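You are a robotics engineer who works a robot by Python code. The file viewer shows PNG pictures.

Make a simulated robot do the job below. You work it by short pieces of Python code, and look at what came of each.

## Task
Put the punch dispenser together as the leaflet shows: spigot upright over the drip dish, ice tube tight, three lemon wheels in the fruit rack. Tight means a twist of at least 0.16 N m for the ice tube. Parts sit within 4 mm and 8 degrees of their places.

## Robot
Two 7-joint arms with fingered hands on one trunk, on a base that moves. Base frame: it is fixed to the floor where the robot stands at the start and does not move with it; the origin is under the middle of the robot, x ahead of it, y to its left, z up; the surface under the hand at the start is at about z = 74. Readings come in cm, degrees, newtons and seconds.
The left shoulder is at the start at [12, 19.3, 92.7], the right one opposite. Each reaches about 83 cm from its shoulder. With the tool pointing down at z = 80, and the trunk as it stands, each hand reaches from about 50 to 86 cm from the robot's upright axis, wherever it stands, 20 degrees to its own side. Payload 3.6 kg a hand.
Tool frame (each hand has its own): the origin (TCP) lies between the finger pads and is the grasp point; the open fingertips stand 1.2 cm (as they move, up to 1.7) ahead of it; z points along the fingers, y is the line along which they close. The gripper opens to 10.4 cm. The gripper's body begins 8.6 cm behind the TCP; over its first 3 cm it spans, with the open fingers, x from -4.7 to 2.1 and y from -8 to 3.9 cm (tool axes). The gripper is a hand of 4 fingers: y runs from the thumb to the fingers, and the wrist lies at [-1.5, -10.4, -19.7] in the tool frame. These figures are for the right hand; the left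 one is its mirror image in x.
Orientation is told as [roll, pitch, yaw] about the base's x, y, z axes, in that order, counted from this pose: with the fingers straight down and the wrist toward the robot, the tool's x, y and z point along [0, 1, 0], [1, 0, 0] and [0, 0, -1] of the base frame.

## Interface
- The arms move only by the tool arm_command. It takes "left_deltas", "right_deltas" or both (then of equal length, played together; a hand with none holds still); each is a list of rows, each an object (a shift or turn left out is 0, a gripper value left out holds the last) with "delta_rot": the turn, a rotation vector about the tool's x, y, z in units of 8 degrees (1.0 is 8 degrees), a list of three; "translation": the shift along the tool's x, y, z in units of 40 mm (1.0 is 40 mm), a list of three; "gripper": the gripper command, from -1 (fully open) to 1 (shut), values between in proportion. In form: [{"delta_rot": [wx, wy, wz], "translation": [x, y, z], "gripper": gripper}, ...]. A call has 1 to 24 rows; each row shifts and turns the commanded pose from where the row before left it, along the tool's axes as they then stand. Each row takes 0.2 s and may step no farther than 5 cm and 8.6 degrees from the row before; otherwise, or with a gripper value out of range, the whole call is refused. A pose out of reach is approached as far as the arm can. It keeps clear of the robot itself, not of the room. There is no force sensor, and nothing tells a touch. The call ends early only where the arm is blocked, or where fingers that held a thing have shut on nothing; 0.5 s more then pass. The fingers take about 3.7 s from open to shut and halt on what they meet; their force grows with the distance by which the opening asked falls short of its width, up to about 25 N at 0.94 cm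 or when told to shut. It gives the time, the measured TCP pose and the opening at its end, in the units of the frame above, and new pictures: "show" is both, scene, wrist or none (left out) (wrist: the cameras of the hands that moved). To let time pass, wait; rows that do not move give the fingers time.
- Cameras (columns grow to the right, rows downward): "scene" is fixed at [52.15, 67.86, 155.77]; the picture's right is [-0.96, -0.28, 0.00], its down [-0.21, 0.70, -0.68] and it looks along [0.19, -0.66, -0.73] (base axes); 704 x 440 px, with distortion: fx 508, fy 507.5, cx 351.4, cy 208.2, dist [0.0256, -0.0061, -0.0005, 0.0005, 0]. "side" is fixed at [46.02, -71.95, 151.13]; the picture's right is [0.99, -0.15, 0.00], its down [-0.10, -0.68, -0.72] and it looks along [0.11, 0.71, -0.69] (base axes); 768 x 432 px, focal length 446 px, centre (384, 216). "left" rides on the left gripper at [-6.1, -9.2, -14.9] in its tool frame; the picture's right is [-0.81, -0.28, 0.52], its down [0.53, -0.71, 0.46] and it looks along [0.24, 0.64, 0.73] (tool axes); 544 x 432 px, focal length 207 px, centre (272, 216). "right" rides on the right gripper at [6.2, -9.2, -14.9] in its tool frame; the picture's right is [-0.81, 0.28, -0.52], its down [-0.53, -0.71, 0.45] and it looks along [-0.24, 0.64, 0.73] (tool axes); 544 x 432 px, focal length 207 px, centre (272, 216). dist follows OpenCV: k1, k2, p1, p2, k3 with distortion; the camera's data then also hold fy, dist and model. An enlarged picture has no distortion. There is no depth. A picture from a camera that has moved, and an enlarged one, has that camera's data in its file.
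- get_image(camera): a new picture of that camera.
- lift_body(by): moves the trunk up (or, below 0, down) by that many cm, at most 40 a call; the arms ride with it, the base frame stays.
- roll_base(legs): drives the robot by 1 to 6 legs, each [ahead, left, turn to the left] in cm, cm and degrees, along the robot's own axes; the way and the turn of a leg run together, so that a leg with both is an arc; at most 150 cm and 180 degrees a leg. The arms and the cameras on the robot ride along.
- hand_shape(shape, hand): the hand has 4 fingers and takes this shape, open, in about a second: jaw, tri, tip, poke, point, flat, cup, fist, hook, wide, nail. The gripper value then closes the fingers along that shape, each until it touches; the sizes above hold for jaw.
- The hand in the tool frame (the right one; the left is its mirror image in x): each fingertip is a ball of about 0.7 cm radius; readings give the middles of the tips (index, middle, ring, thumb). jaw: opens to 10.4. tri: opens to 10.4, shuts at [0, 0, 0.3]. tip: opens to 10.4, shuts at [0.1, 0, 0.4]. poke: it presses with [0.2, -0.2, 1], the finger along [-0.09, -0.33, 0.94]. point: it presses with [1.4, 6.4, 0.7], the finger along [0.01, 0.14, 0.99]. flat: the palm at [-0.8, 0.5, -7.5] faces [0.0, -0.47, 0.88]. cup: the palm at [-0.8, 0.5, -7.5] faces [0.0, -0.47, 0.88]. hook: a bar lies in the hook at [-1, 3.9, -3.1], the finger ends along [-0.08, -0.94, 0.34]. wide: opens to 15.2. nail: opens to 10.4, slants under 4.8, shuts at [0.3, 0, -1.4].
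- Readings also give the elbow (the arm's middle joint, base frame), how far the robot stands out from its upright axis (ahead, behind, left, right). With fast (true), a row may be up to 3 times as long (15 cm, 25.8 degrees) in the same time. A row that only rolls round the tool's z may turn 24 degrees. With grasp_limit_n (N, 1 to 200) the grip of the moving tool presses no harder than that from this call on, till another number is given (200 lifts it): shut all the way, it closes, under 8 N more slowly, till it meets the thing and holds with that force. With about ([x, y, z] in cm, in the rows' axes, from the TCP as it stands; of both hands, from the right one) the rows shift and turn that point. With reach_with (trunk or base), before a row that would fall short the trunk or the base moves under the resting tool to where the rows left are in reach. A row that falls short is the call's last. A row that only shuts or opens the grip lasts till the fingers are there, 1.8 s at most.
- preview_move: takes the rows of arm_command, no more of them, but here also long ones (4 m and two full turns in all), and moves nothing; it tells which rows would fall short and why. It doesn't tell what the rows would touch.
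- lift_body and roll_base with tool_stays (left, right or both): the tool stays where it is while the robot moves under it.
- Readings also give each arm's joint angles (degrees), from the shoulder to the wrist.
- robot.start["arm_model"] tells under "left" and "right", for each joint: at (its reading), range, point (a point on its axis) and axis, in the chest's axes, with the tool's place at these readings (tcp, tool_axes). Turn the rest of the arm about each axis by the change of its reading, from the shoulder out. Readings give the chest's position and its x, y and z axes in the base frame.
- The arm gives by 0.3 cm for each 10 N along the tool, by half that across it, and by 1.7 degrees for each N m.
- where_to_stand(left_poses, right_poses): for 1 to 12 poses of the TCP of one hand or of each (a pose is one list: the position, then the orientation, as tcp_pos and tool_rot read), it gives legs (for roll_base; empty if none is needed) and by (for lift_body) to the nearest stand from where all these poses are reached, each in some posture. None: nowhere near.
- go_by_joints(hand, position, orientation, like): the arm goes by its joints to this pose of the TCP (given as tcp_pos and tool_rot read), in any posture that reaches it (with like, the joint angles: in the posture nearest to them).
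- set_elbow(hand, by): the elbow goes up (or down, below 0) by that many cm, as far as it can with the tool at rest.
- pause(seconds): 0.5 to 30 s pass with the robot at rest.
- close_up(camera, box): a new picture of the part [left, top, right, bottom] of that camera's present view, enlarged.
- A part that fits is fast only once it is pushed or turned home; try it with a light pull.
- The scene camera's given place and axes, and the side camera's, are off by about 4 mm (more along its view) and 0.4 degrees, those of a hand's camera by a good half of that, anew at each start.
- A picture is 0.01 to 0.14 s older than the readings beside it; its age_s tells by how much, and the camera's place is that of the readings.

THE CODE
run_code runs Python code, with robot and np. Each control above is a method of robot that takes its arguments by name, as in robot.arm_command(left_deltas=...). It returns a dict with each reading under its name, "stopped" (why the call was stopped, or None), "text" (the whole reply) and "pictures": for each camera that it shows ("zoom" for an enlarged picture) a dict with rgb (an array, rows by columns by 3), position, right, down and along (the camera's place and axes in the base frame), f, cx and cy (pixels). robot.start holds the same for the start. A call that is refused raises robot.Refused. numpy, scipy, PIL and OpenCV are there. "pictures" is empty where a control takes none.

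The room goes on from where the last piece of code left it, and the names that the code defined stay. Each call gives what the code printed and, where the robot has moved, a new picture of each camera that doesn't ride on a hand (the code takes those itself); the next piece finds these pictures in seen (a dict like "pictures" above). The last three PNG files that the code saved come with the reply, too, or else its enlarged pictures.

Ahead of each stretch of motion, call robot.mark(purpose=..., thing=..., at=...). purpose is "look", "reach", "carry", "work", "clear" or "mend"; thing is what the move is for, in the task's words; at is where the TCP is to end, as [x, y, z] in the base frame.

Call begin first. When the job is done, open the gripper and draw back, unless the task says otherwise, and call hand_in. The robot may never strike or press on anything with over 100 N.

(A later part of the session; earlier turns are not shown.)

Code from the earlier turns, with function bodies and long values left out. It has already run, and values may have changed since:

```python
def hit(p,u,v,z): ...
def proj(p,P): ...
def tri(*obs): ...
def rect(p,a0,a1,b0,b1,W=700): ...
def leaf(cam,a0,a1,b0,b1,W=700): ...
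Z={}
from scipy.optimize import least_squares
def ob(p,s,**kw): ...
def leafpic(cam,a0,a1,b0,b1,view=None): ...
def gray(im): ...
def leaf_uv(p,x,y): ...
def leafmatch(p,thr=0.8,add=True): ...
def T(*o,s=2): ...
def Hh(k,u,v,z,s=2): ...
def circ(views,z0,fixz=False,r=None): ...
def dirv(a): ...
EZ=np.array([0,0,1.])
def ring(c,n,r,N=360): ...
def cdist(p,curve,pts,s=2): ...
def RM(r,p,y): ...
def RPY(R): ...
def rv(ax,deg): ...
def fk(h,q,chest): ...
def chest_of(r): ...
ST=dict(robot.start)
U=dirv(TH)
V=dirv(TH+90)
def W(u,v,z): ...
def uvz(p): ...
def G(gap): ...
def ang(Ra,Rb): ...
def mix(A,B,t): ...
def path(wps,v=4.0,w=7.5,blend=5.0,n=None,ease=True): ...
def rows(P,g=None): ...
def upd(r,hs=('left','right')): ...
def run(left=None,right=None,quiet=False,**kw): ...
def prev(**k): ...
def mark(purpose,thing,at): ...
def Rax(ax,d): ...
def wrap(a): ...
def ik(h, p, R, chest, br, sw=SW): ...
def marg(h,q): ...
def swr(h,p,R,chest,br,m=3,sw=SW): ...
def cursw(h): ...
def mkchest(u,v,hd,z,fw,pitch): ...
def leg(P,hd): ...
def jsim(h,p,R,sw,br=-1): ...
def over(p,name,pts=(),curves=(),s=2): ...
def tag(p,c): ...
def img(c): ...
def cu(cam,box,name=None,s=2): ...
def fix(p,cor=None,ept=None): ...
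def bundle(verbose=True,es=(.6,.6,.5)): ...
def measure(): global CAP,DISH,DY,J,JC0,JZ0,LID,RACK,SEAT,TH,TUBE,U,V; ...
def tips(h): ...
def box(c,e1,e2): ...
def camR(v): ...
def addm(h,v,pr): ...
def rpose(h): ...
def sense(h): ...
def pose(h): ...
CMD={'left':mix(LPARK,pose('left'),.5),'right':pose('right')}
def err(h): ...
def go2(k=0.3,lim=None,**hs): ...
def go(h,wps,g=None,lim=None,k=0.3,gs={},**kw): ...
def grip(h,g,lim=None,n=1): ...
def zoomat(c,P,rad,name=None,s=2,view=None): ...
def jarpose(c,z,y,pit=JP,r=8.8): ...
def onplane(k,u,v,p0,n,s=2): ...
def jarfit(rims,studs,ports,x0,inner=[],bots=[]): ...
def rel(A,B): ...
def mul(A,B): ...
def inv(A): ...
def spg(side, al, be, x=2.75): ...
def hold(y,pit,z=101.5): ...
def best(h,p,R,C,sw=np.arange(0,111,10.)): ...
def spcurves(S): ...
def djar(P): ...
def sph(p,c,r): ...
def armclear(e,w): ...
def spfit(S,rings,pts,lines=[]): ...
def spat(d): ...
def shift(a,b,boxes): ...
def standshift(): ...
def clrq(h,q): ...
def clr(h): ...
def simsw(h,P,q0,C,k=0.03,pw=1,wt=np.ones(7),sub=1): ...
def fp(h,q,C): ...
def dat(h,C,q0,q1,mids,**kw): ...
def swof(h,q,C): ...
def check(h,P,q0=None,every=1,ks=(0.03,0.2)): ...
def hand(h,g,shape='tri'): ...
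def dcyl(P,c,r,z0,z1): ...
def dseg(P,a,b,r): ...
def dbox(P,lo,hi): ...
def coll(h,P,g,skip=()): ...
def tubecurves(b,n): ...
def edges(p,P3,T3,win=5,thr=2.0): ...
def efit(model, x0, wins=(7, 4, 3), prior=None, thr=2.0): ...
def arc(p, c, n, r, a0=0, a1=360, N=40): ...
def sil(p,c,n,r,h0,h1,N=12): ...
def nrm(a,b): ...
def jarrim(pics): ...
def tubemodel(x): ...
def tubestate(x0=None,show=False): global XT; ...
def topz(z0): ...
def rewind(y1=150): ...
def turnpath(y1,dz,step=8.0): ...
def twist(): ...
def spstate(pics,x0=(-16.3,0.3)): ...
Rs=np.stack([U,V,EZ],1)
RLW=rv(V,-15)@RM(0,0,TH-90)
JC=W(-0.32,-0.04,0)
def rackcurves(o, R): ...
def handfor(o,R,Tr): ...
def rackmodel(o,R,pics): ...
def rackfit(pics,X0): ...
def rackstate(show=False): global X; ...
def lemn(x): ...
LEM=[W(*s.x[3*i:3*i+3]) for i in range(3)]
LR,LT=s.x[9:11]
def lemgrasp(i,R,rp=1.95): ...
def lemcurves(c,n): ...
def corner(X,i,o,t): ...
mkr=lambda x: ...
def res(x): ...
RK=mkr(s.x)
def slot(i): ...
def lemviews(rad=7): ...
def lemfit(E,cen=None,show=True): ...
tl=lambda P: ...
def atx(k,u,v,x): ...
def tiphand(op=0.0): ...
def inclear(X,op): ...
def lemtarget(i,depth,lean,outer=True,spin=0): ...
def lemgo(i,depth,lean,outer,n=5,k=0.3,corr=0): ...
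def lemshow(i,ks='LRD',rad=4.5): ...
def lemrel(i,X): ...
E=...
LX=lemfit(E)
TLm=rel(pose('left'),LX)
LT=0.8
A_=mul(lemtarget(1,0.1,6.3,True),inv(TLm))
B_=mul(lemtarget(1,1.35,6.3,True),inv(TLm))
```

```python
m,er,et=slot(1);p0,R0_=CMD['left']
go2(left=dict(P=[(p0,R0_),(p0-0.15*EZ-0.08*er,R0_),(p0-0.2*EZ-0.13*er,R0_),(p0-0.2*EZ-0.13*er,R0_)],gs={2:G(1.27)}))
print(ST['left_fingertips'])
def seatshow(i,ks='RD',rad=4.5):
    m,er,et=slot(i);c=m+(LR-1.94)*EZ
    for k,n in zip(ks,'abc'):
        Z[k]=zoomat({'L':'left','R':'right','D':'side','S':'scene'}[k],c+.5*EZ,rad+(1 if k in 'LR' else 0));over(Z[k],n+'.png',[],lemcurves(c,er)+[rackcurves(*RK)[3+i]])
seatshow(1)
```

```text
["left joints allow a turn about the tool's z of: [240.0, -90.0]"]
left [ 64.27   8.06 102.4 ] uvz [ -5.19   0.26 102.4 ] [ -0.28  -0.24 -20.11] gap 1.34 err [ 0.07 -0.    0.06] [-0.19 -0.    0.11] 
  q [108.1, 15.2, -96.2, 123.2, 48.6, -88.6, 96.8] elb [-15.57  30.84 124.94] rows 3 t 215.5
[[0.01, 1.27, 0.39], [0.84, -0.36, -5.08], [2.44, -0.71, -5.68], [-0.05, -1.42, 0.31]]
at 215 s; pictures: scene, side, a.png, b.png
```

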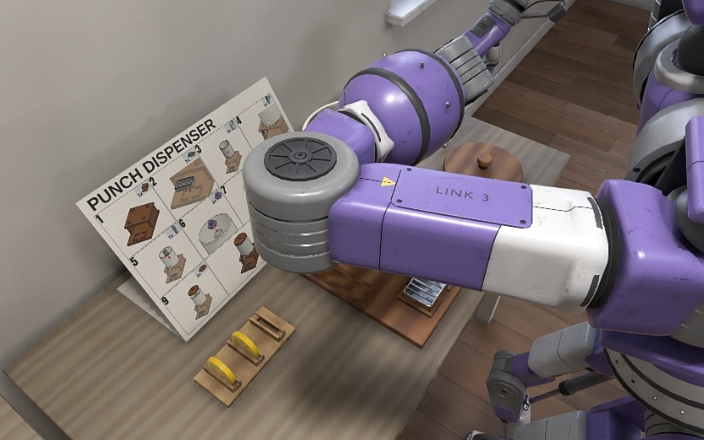

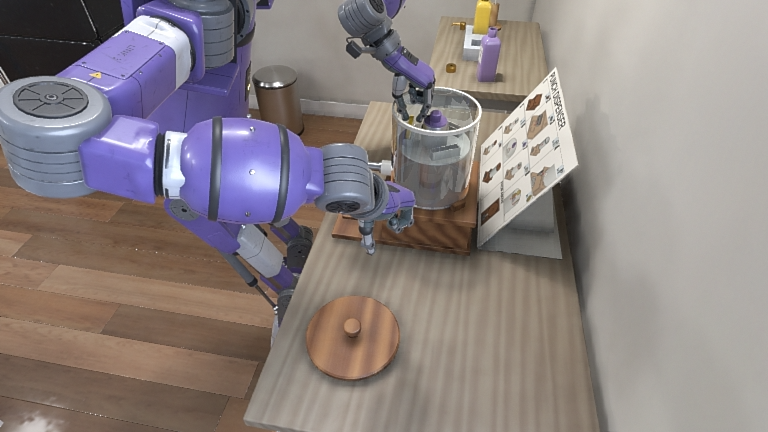

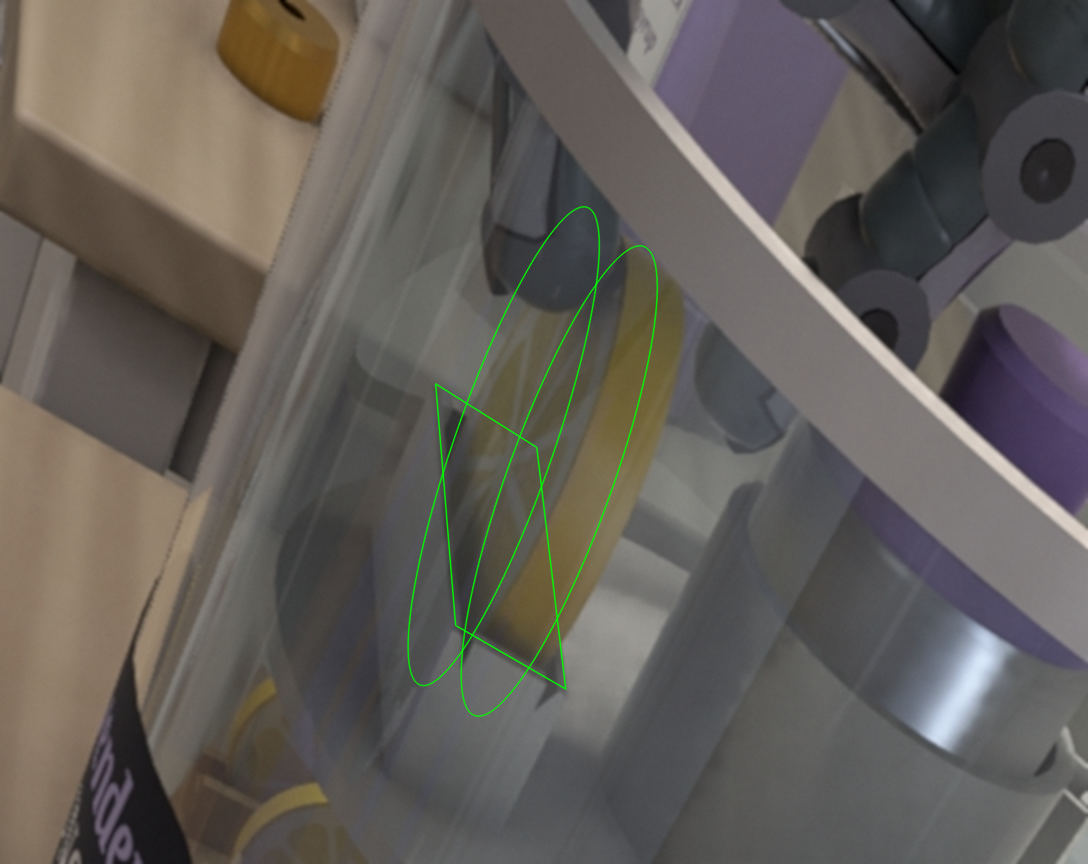

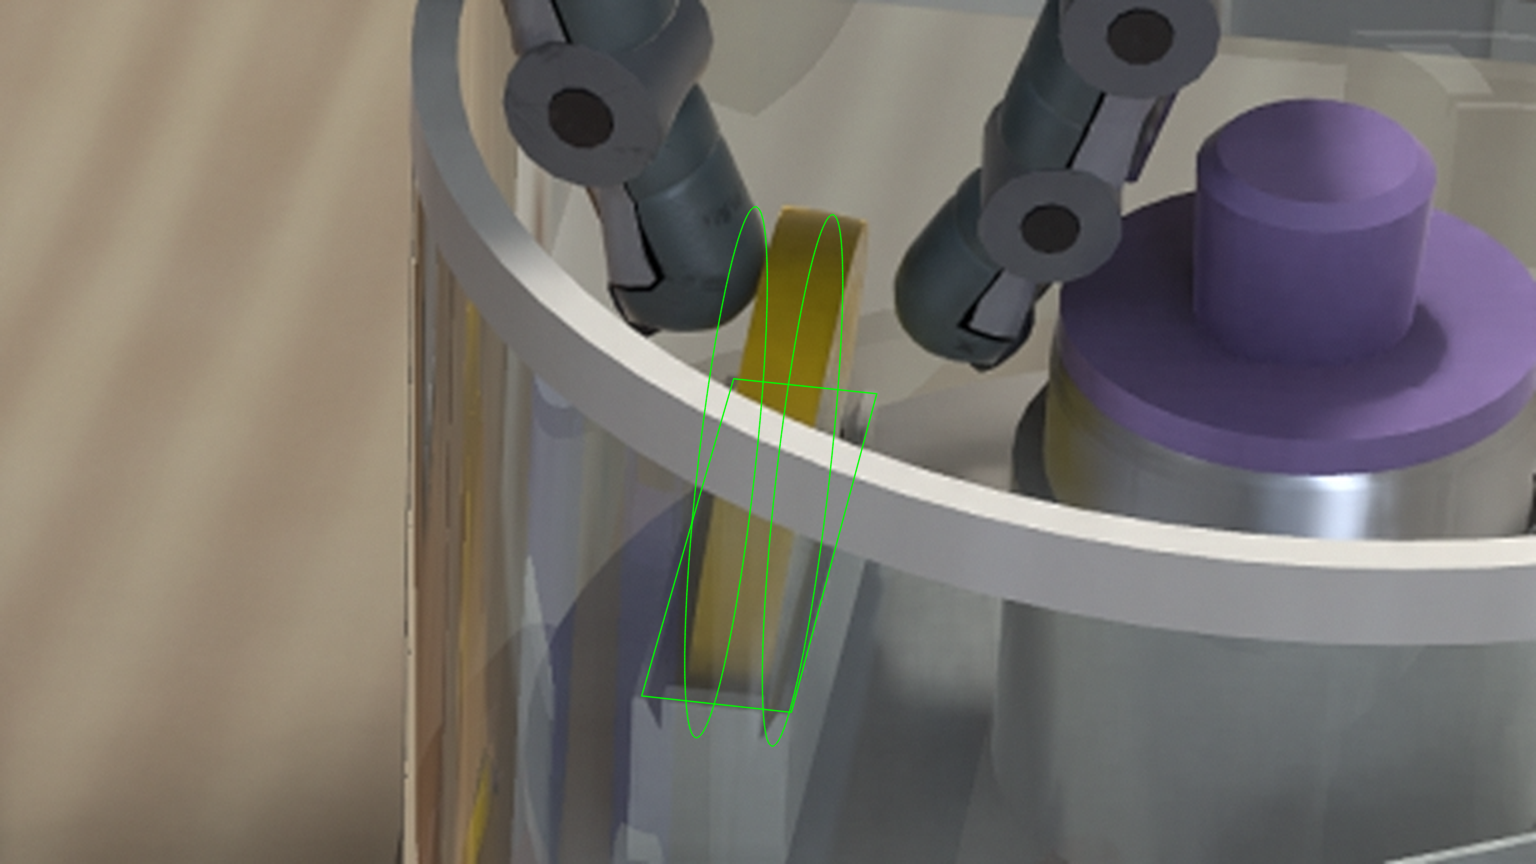

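```python
def tolemon(i):
    p0,R0_=CMD['left'];gp,_=lemgrasp(i,RLW);gp=gp-0.1*U
    Rm=mix((p0,R0_),(gp,RLW),.55)[1]
    P=path([CMD['left'],(p0+2*EZ,R0_)],n=3)[:-1]
    P+=path([P[-1],(np.r_[p0[:2],109],R0_),(W(-2,18,108),Rm),(gp-9*RLW[:,2],RLW),(gp-1.2*RLW[:,2],RLW)],blend=[2.5,6,5])[1:]
    P+=[(gp-.35*RLW[:,2],RLW),(gp,RLW)]
    return P
PL=tolemon(1)
mark('reach','lemon wheel',PL[-1][0])
check('left',PL,every=4);print([inclear(X,.5) for X in PL[:14]])
```

```text
[ -5.2   0.2 103. ] sw [93, 92] clr [14.2, 14.2] q [108.  15. -95. 123.  50. -89.  96.] m 21.0
[ -4.6   3.9 108.8] sw [93, 93] clr [19.9, 19.9] q [115.  25. -90. 127.  58. -83.  80.] m 17.0
[ -2.6  14.5 108.2] sw [90, 86] clr [23.3, 23.2] q [107.  50. -83. 125.  70. -60.  25.] m 19.0
[-1.4 23.4 98.7] sw [90, 84] clr [24.9, 24.6] q [ 86.  58. -75. 108.  94. -51. -44.] m 36.0
[ 0.2 29.3 84.7] sw [90, 79] clr [26.4, 26.4] q [ 69.  47. -66.  76. 104. -60. -96.] m 55.0
[ 1.5 29.3 80. ] sw [87, 72] clr [26.2, 26.1] q [  64.   39.  -58.   64.  100.  -62. -103.] m 53.0
[[0.31, 0.15, 0.78], [0.41, 0.44, 0.93], [0.52, 0.95, 1.15], [1.41, 2.52, 1.97], [3.38, 5.53, 4.22], [3.01, 5.79, 4.79], [2.53, 6.52, 6.05], [2.37, 7.88, 7.8], [2.89, 9.68, 9.67], [4.61, 11.5, 11.75], [5.96, 13.09, 13.64], [7.36, 14.46, 15.09], [8.66, 15.52, 16.55], [10.66, 17.23, 18.51]]
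at 215 s; pictures: none, as the robot has not moved
```

```python
go2(left=dict(P=PL,gs={4:G(2.5)}))
def pickshow(i):
    Z['L']=zoomat('left',LEM[i]+1*EZ,5);over(Z['L'],'a.png',[LEM[i]+LT/2*V,*tips('left')[[0,3]]],lemcurves(LEM[i]-0.1*U,V))
    p_,R_=pose('left');print('lemon in tool',(LEM[i]-0.1*U-p_)@R_,ST['left_fingertips'])
pickshow(1)
Z['S']=zoomat('scene',JC+100*EZ,7.5);m,er,et=slot(1);over(Z['S'],'b.png',[],rackcurves(*RK)[3:]+lemcurves(m+(LR-1.94)*EZ,er))
```

```text
["left joints allow a turn about the tool's z of: [110.0, -50.0]"]
left [79.73 33.65 80.13] uvz [ 1.26 29.45 80.13] [  14.85   -0.19 -108.77] gap 2.43 err [-0.14  0.25  0.17] [-0.13  0.2  -0.08] 
  q [78.0, 42.8, -87.5, 64.4, 122.0, -50.8, -108.8] elb [-28.01  42.33 112.83] rows 21 t 220.0
lemon in tool [0.17 0.18 2.5 ] [[-0.17, 1.87, 0.44], [0.79, -0.4, -4.65], [2.49, -0.77, -5.58], [0.04, -2.05, 0.31]]
at 220 s; pictures: scene, side, a.png, b.png
```

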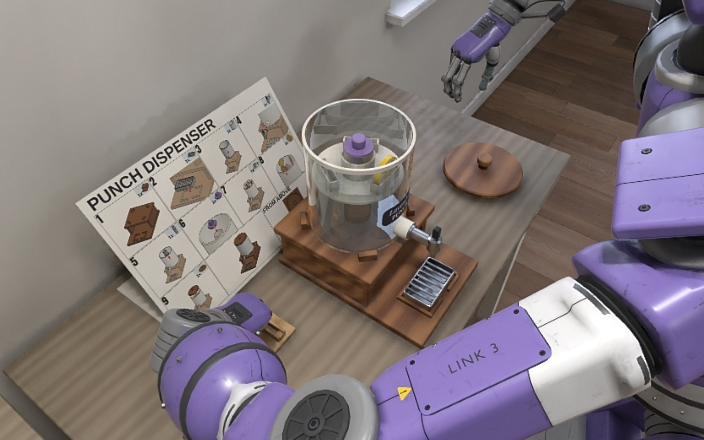

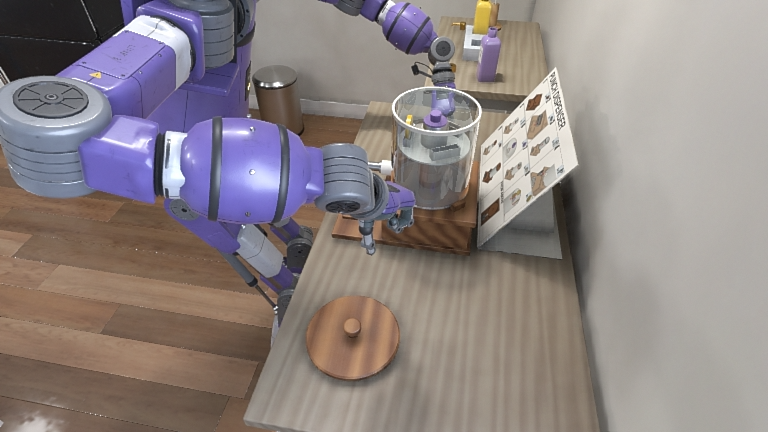

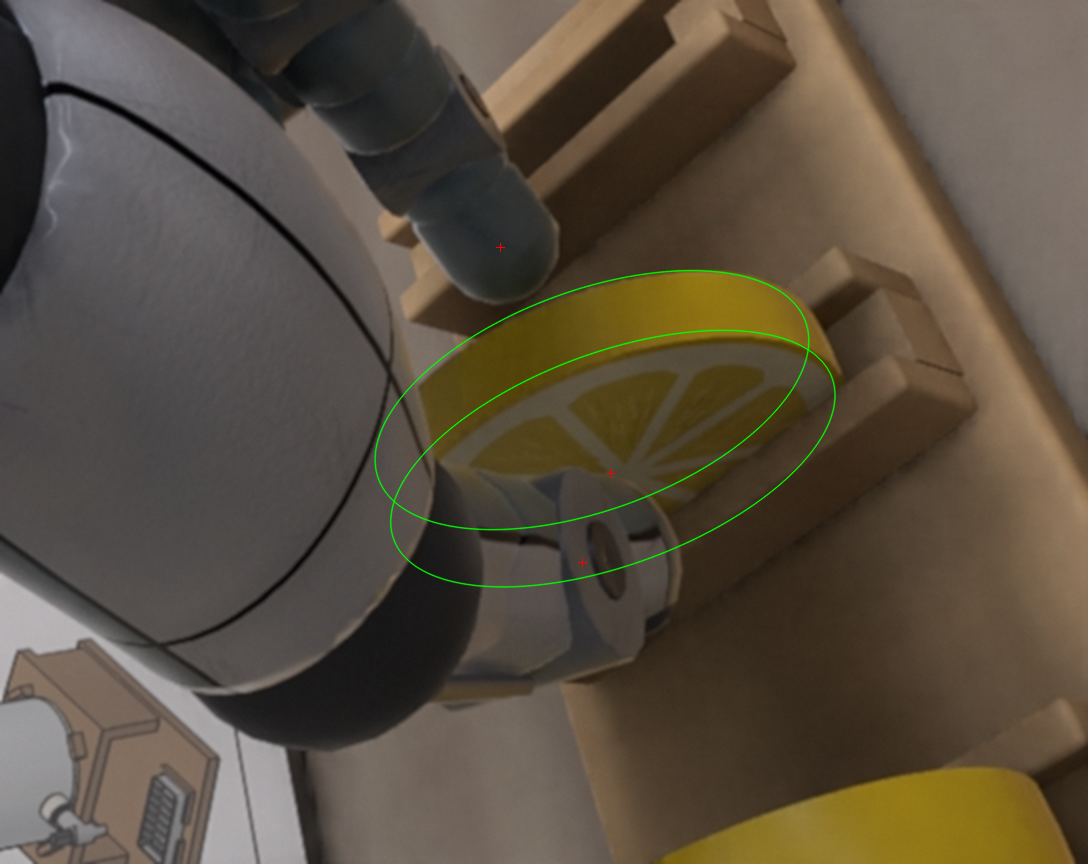

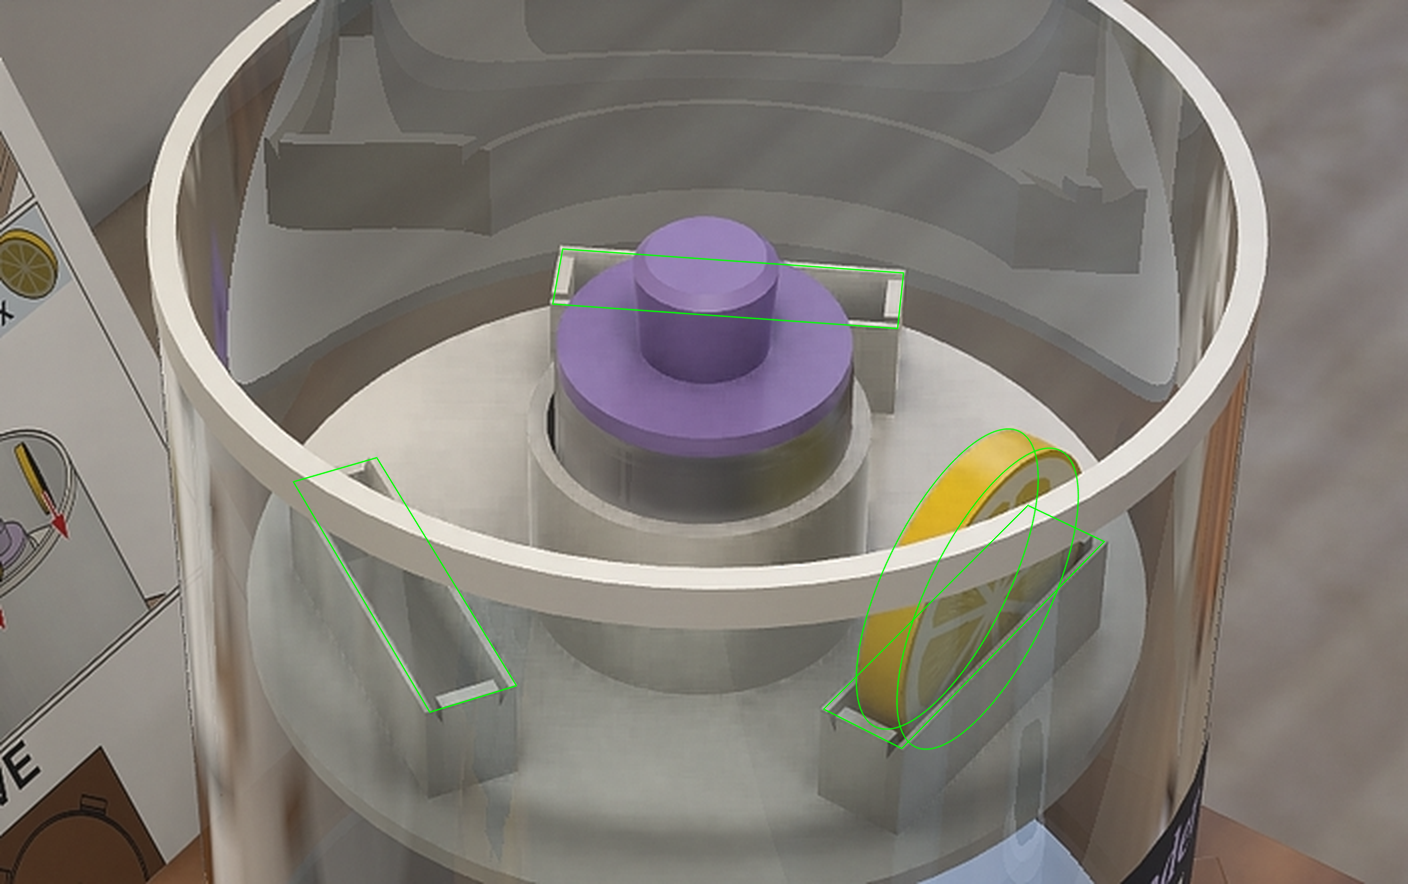

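```python
gp=lemgrasp(1,RLW)[0]-0.05*U+0.12*RLW[:,1]
go2(left=dict(P=[CMD['left'],(gp,RLW),(gp,RLW)],gs={0:G(2.0),1:1}),lim=6)
pickshow(1)
def toslot(i,outer,lean,h=1.2):
    X=mul(lemtarget(i,-h,lean,outer),inv(TLm));p0,R0_=CMD['left'];top=np.r_[X[0][:2],112.3]
    Rm=mix((p0,R0_),X,.6)[1]
    P=path([CMD['left'],(p0+2.5*EZ,R0_)],n=3)[:-1]
    P+=path([P[-1],(p0+11*EZ,R0_),(W(1.5,17,111.5),Rm),(top,X[1]),(X[0]+0.5*EZ,X[1])],blend=[5,6,2.5])[1:]+[X]
    return P
TLm=(np.array([-0.1,-0.1,2.3]),rv([1,0,0],5)@rv([0,0,1],1))
PL=toslot(2,False,0,1.0)
check('left',PL,every=4);print(inclear(PL[-1],0),np.min([inclear(X,0) for X in PL],0),coll('left',PL,.5)['leaf'])
def lemclr(PL):
    o=[]
    for p,R in PL:
        rr=ring(p+2.3*R[:,2],R[:,1],LR,72);r=np.linalg.norm(rr[:,:2]-JC[:2],axis=1);o.append((np.hypot(r-8.8,np.maximum(rr[:,2]-105,0)).min(),np.hypot(np.maximum(r-2.5,0),np.maximum(rr[:,2]-104,0)).min()))
    return np.min(o,0)
print(lemclr(PL))
```

```text
["left joints allow a turn about the tool's z of: [110.0, -50.0]"]
left [79.83 33.49 79.91] uvz [ 1.41 29.33 79.91] [  14.88   -0.09 -108.61] gap 0.45 err [-0.05  0.22 -0.05] [-0.05  0.14  0.08] 
  q [77.9, 42.4, -87.5, 63.8, 121.9, -50.8, -108.8] elb [-27.64  41.87 112.86] rows 2 t 221.9
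lemon in tool [0.08 0.08 2.25] [[-0.15, 1.06, 0.41], [0.81, -0.31, -5.22], [2.48, -0.7, -6.01], [-0.03, -0.93, 0.26]]
[ 1.5 29.2 80.8] sw [94, 91] clr [26.2, 26.2] q [  76.   43.  -82.   66.  117.  -53. -106.] m 47.0
[ 1.5 28.5 91. ] sw [90, 79] clr [26.3, 26.2] q [ 77.  49. -68.  81. 106. -63. -88.] m 52.0
[  1.5  21.  104.7] sw [85, 72] clr [25.6, 25.3] q [ 87.  48. -62.  97. 100. -69. -51.] m 46.0
[  1.9   8.3 111.8] sw [85, 70] clr [23.3, 22.9] q [ 97.  33. -65. 102.  91. -69. -15.] m 42.0
[  2.5  -4.7 109. ] sw [88, 73] clr [17.1, 15.1] q [ 98.  15. -73.  97.  76. -64.   7.] m 38.0
[  2.5  -4.7 104.8] sw [87, 72] clr [13.5, 11.9] q [ 94.  16. -75.  97.  72. -60.   6.] m 39.0
[1.02, 2.25, 2.37] [1.02 2.25 2.37] (11.5, 0, 10)
[1.85 3.11]
at 222 s; pictures: scene, side, a.png
```

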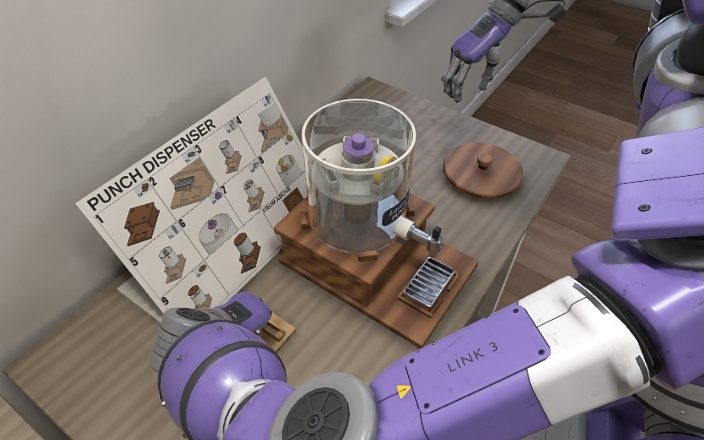

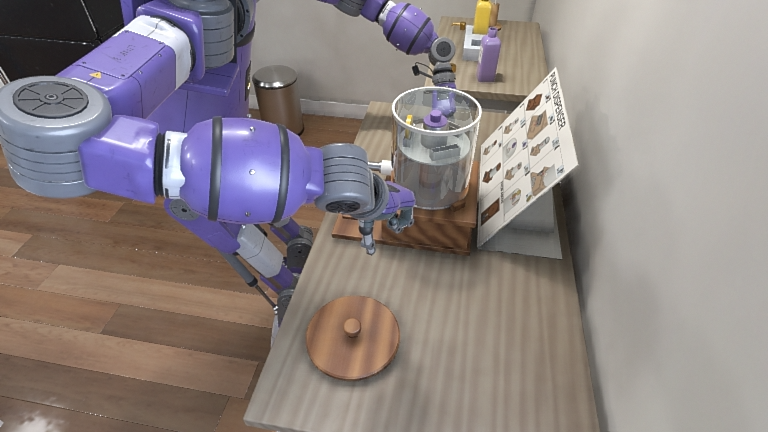

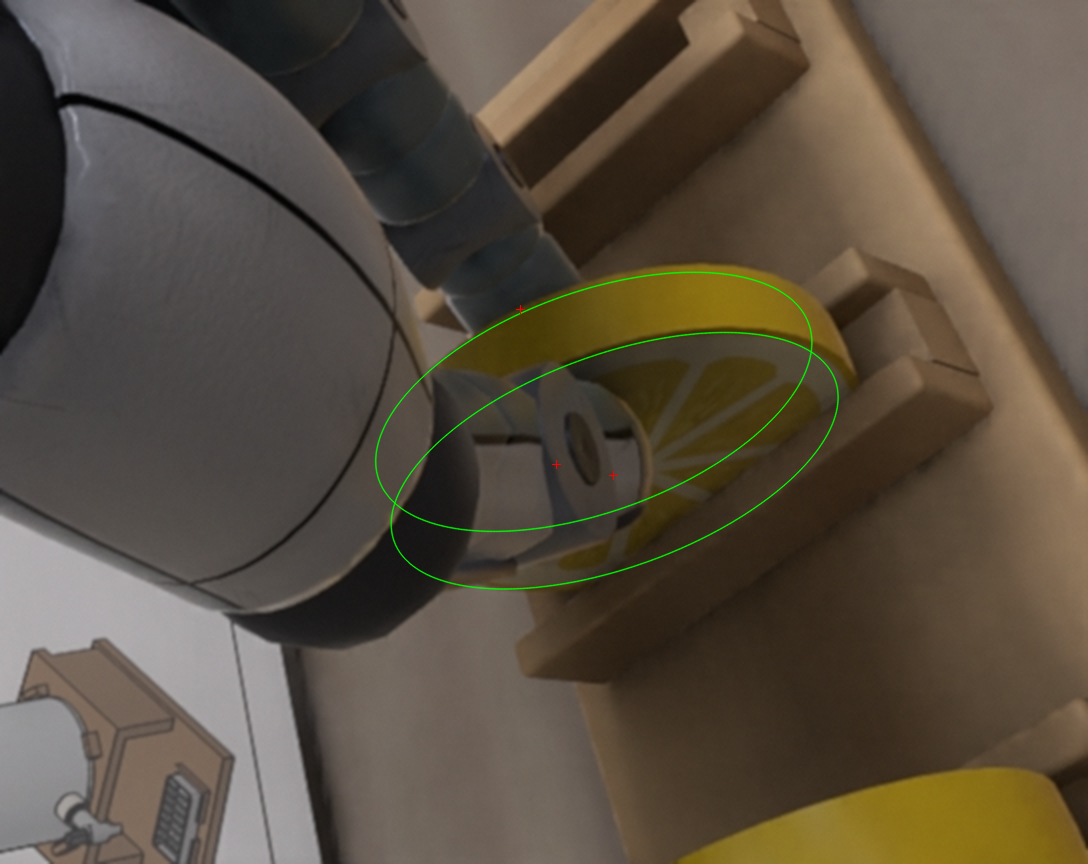

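```python
TLm=(np.array([-0.08,0.0,2.25]),rv([1,0,0],3)@rv([0,0,1],1))
PL=toslot(2,False,1.5,1.0)
mark('carry','lemon wheel',PL[-1][0]-2.6*EZ)
go2(left=dict(P=PL));print(ST['left_fingertips'])
lemshow(2);print(inclear(pose('left'),0))
```

```text
["left joints allow a turn about the tool's z of: [100.0, -150.0]"]
left [ 69.65   0.97 104.42] uvz [  2.18  -4.73 104.42] [  0.12  -4.81 -78.79] gap 0.53 err [-0.23 -0.13 -0.33] [-0.2  -0.19 -0.23] 
  q [115.9, 16.1, -102.9, 97.0, 87.6, -37.1, 11.6] elb [-16.06  31.27 128.69] rows 20 t 226.4
[[-0.15, 1.06, 0.41], [0.78, -0.28, -5.9], [2.52, -0.47, -6.55], [-0.03, -0.93, 0.26]]
bottom: radial 0.09 tangential -0.24 height 0.67 | yaw -0.2 lean 1.8
[0.89, 1.92, 2.14]
at 226 s; pictures: scene, side, a.png, b.png, c.png
```

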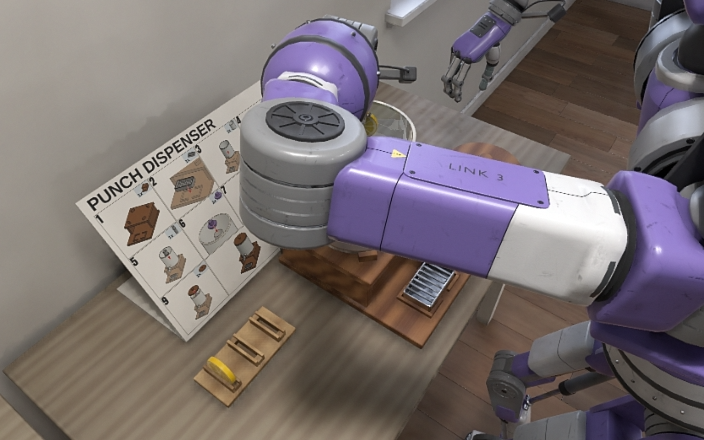

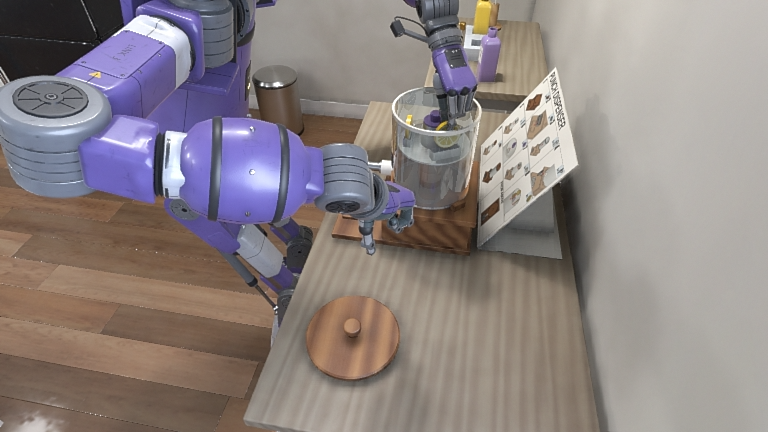

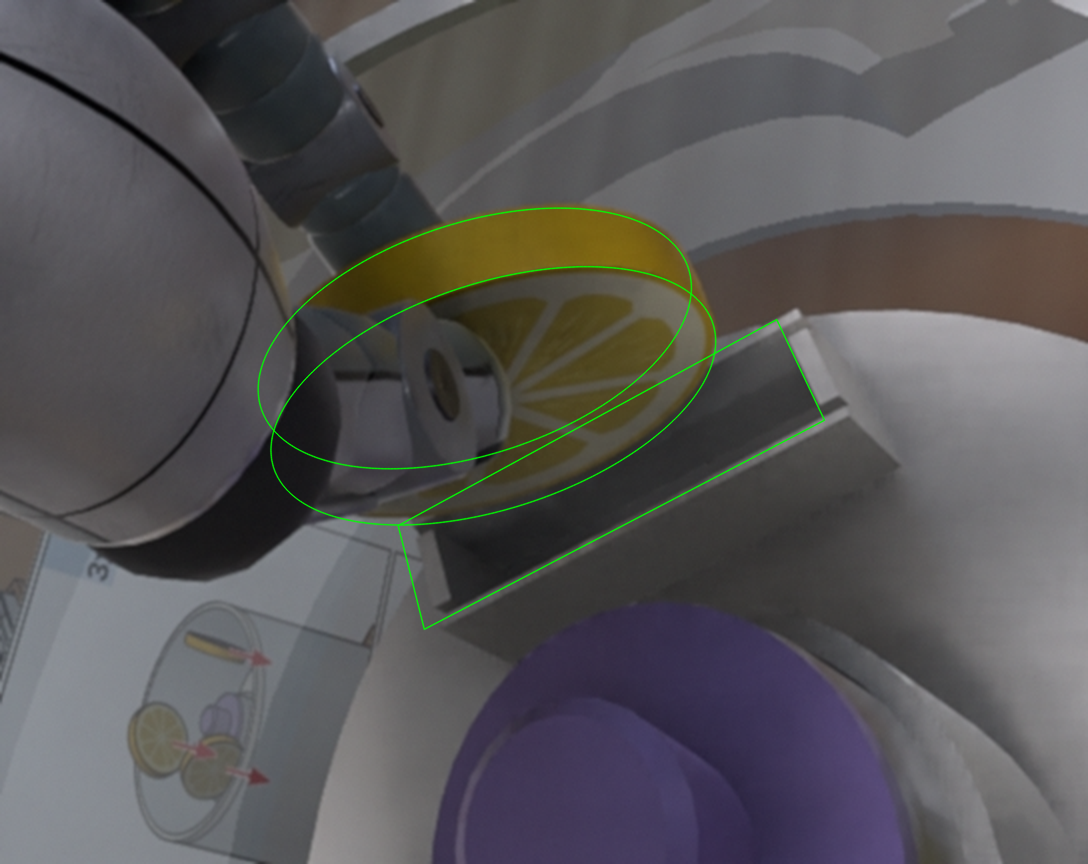

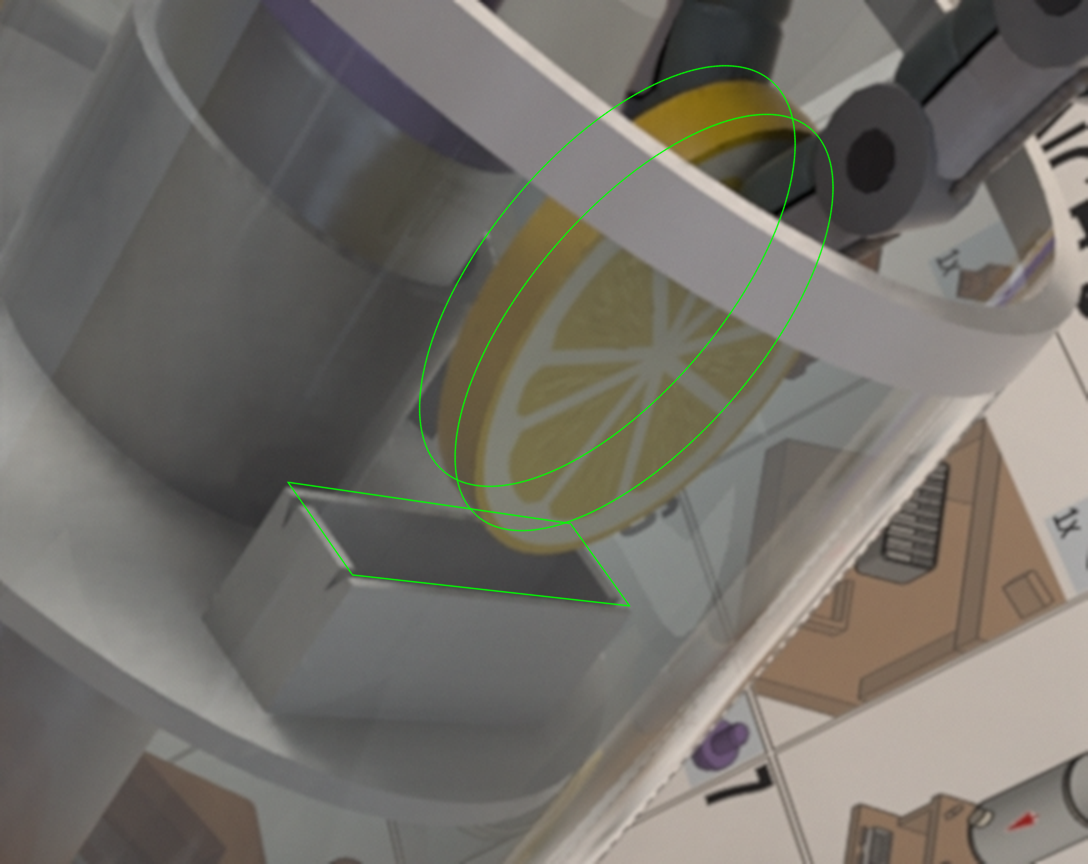

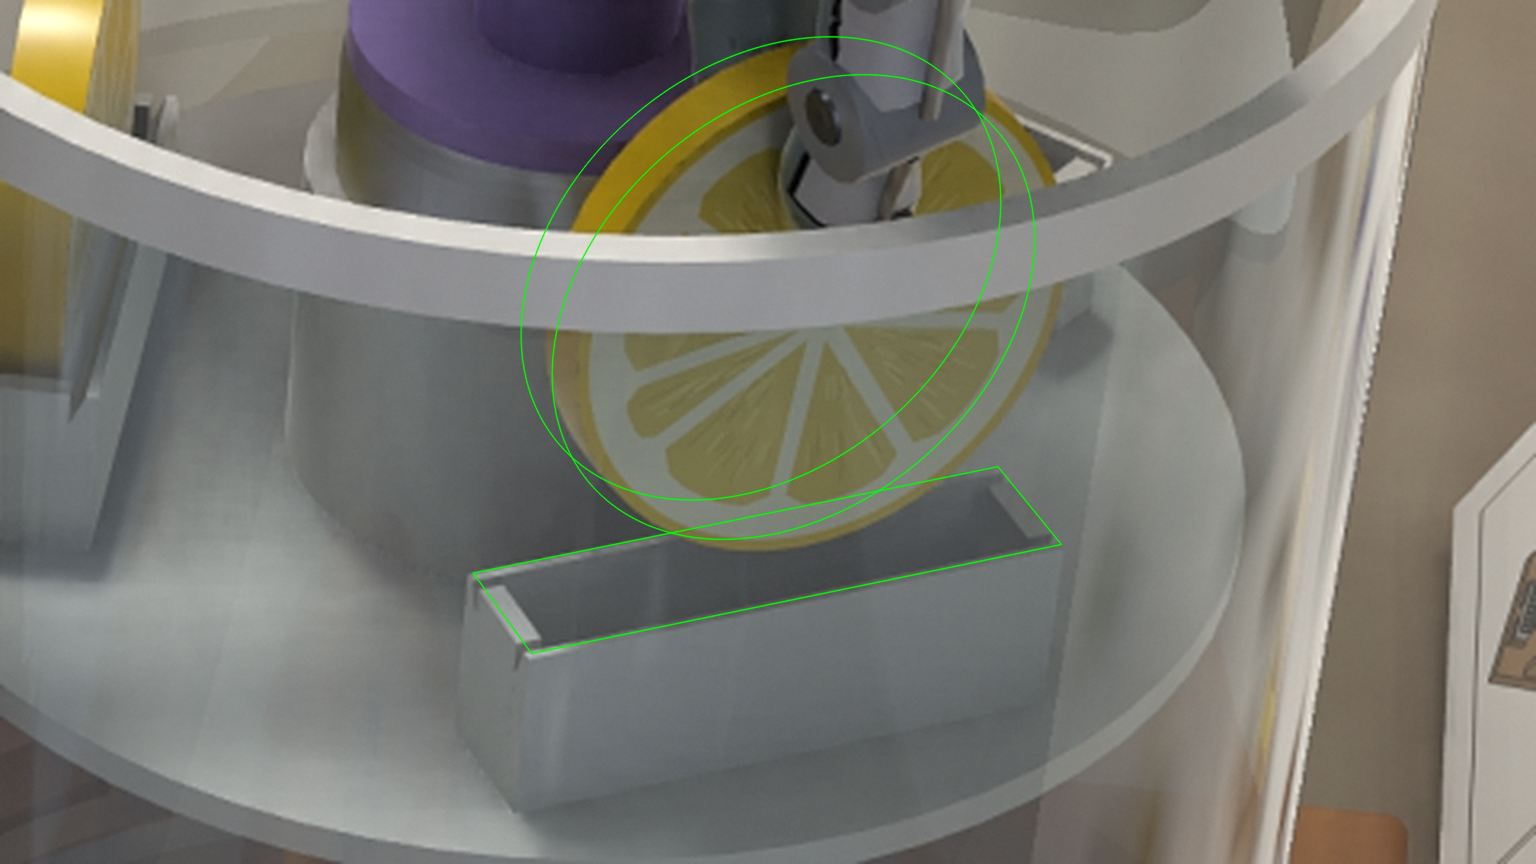

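```python
def recam(k,obs):
    p=dict(Z[k])
    def mk(x): q=dict(p);q['position']=np.array(p['position'])+x;return q
    s=least_squares(lambda x:np.r_[np.concatenate([proj(fix(mk(x)),P)[0]*2-uv for P,uv in obs]),x*10],np.zeros(3),diff_step=None);print('camera shift',s.x@Rs,abs(s.fun[:-3]).mean());Z[k+'c']=mk(s.x)
recam('L',[(corner(RK,2,1,-1),(799,310)),(corner(RK,2,0,-1),(848,409)),(corner(RK,2,0,1),(441,620))])
E=[('Lc',-1,[(430,303),(500,278),(580,267),(660,277),(705,308),(717,345),(690,405),(620,463),(520,503),(420,519)]),('Lc',1,[(335,276),(400,238),(480,213),(560,205),(630,215),(680,247)]),
('D',1,[(578,385),(590,450),(640,513),(760,551),(880,520),(980,440),(1040,350),(1062,290),(630,228),(690,150),(780,97)]),('D',-1,[(548,345),(575,228),(640,135),(720,72),(800,43)]),
('R',1,[(476,470),(490,530),(540,554),(620,528),(720,452),(795,360),(490,390),(540,300),(600,230),(700,153),(780,128)]),('R',-1,[(438,420),(460,330),(510,245),(550,200),(640,118),(740,80)])]
LX=lemfit(E,[('R',1,(662,354)),('D',1,(822,322))]);lemrel(2,LX);TLm=rel(pose('left'),LX)
for depth in(1.9,1.6,1.3,1.0): print(depth,{l:inclear(mul(lemtarget(2,depth,l,False),inv(TLm)),.42) for l in(0,1,2,3,4)})
over(Z['R'],'a.png',[],lemcurves(LX[0],LX[1][:,1]))
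```

```text
camera shift [ 0.27  0.14 -0.01] 1.266219378892752
in tool [0.2  0.17 0.07 1.42 1.9 ] res 3.0 centre [  2.52  -4.91 102.12] normal az -80.7 el 3.4
bottom: radial 0.29 tangential 0.04 height 0.62 | yaw -1.1 lean 3.4
1.9 {0: [-0.07, 0.41, 0.98], 1: [0.05, 0.32, 0.86], 2: [0.17, 0.23, 0.75], 3: [0.26, 0.14, 0.63], 4: [0.38, 0.06, 0.52]}
1.6 {0: [0.05, 0.54, 1.06], 1: [0.17, 0.45, 0.94], 2: [0.28, 0.36, 0.82], 3: [0.4, 0.27, 0.69], 4: [0.52, 0.17, 0.57]}
1.3 {0: [0.13, 0.63, 1.19], 1: [0.26, 0.55, 1.06], 2: [0.39, 0.46, 0.94], 3: [0.52, 0.38, 0.81], 4: [0.65, 0.3, 0.69]}
1.0 {0: [0.2, 0.76, 1.25], 1: [0.32, 0.68, 1.13], 2: [0.44, 0.59, 1.02], 3: [0.56, 0.51, 0.9], 4: [0.68, 0.42, 0.79]}
at 226 s; pictures: a.png
```

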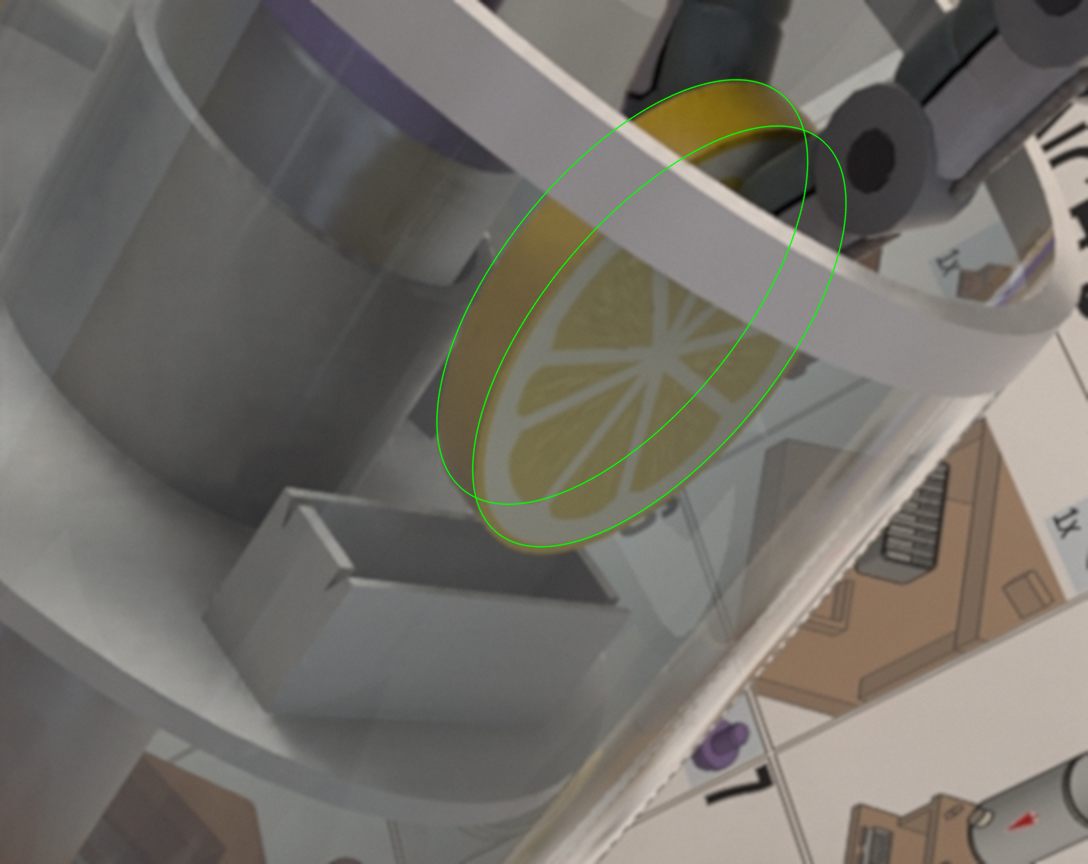

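```python
def lemmove(i,LX,depths,lean,outer,n,k=0.0):
    Tc=rel(CMD['left'],LX);go('left',[mul(lemtarget(i,d,lean,outer),inv(Tc)) for d in depths],n=n,k=k,blend=.5)
lemmove(2,LX,[-0.1],2.5,False,4)
lemshow(2)
```

```text
["left joints allow a turn about the tool's z of: [100.0, -150.0]"]
left [ 69.71   1.33 104.14] uvz [  2.12  -4.38 104.14] [  0.06  -3.71 -77.44] gap 0.53 err [-0.03  0.06  0.01] [ 0.18 -0.23  0.06] 
  q [116.3, 15.9, -103.5, 97.3, 86.5, -37.8, 14.1] elb [-16.03  30.97 128.5 ] rows 4 t 227.2
bottom: radial -0.15 tangential 0.16 height 0.33 | yaw 0.2 lean 2.3
at 227 s; pictures: scene, side, a.png, b.png, c.png
```

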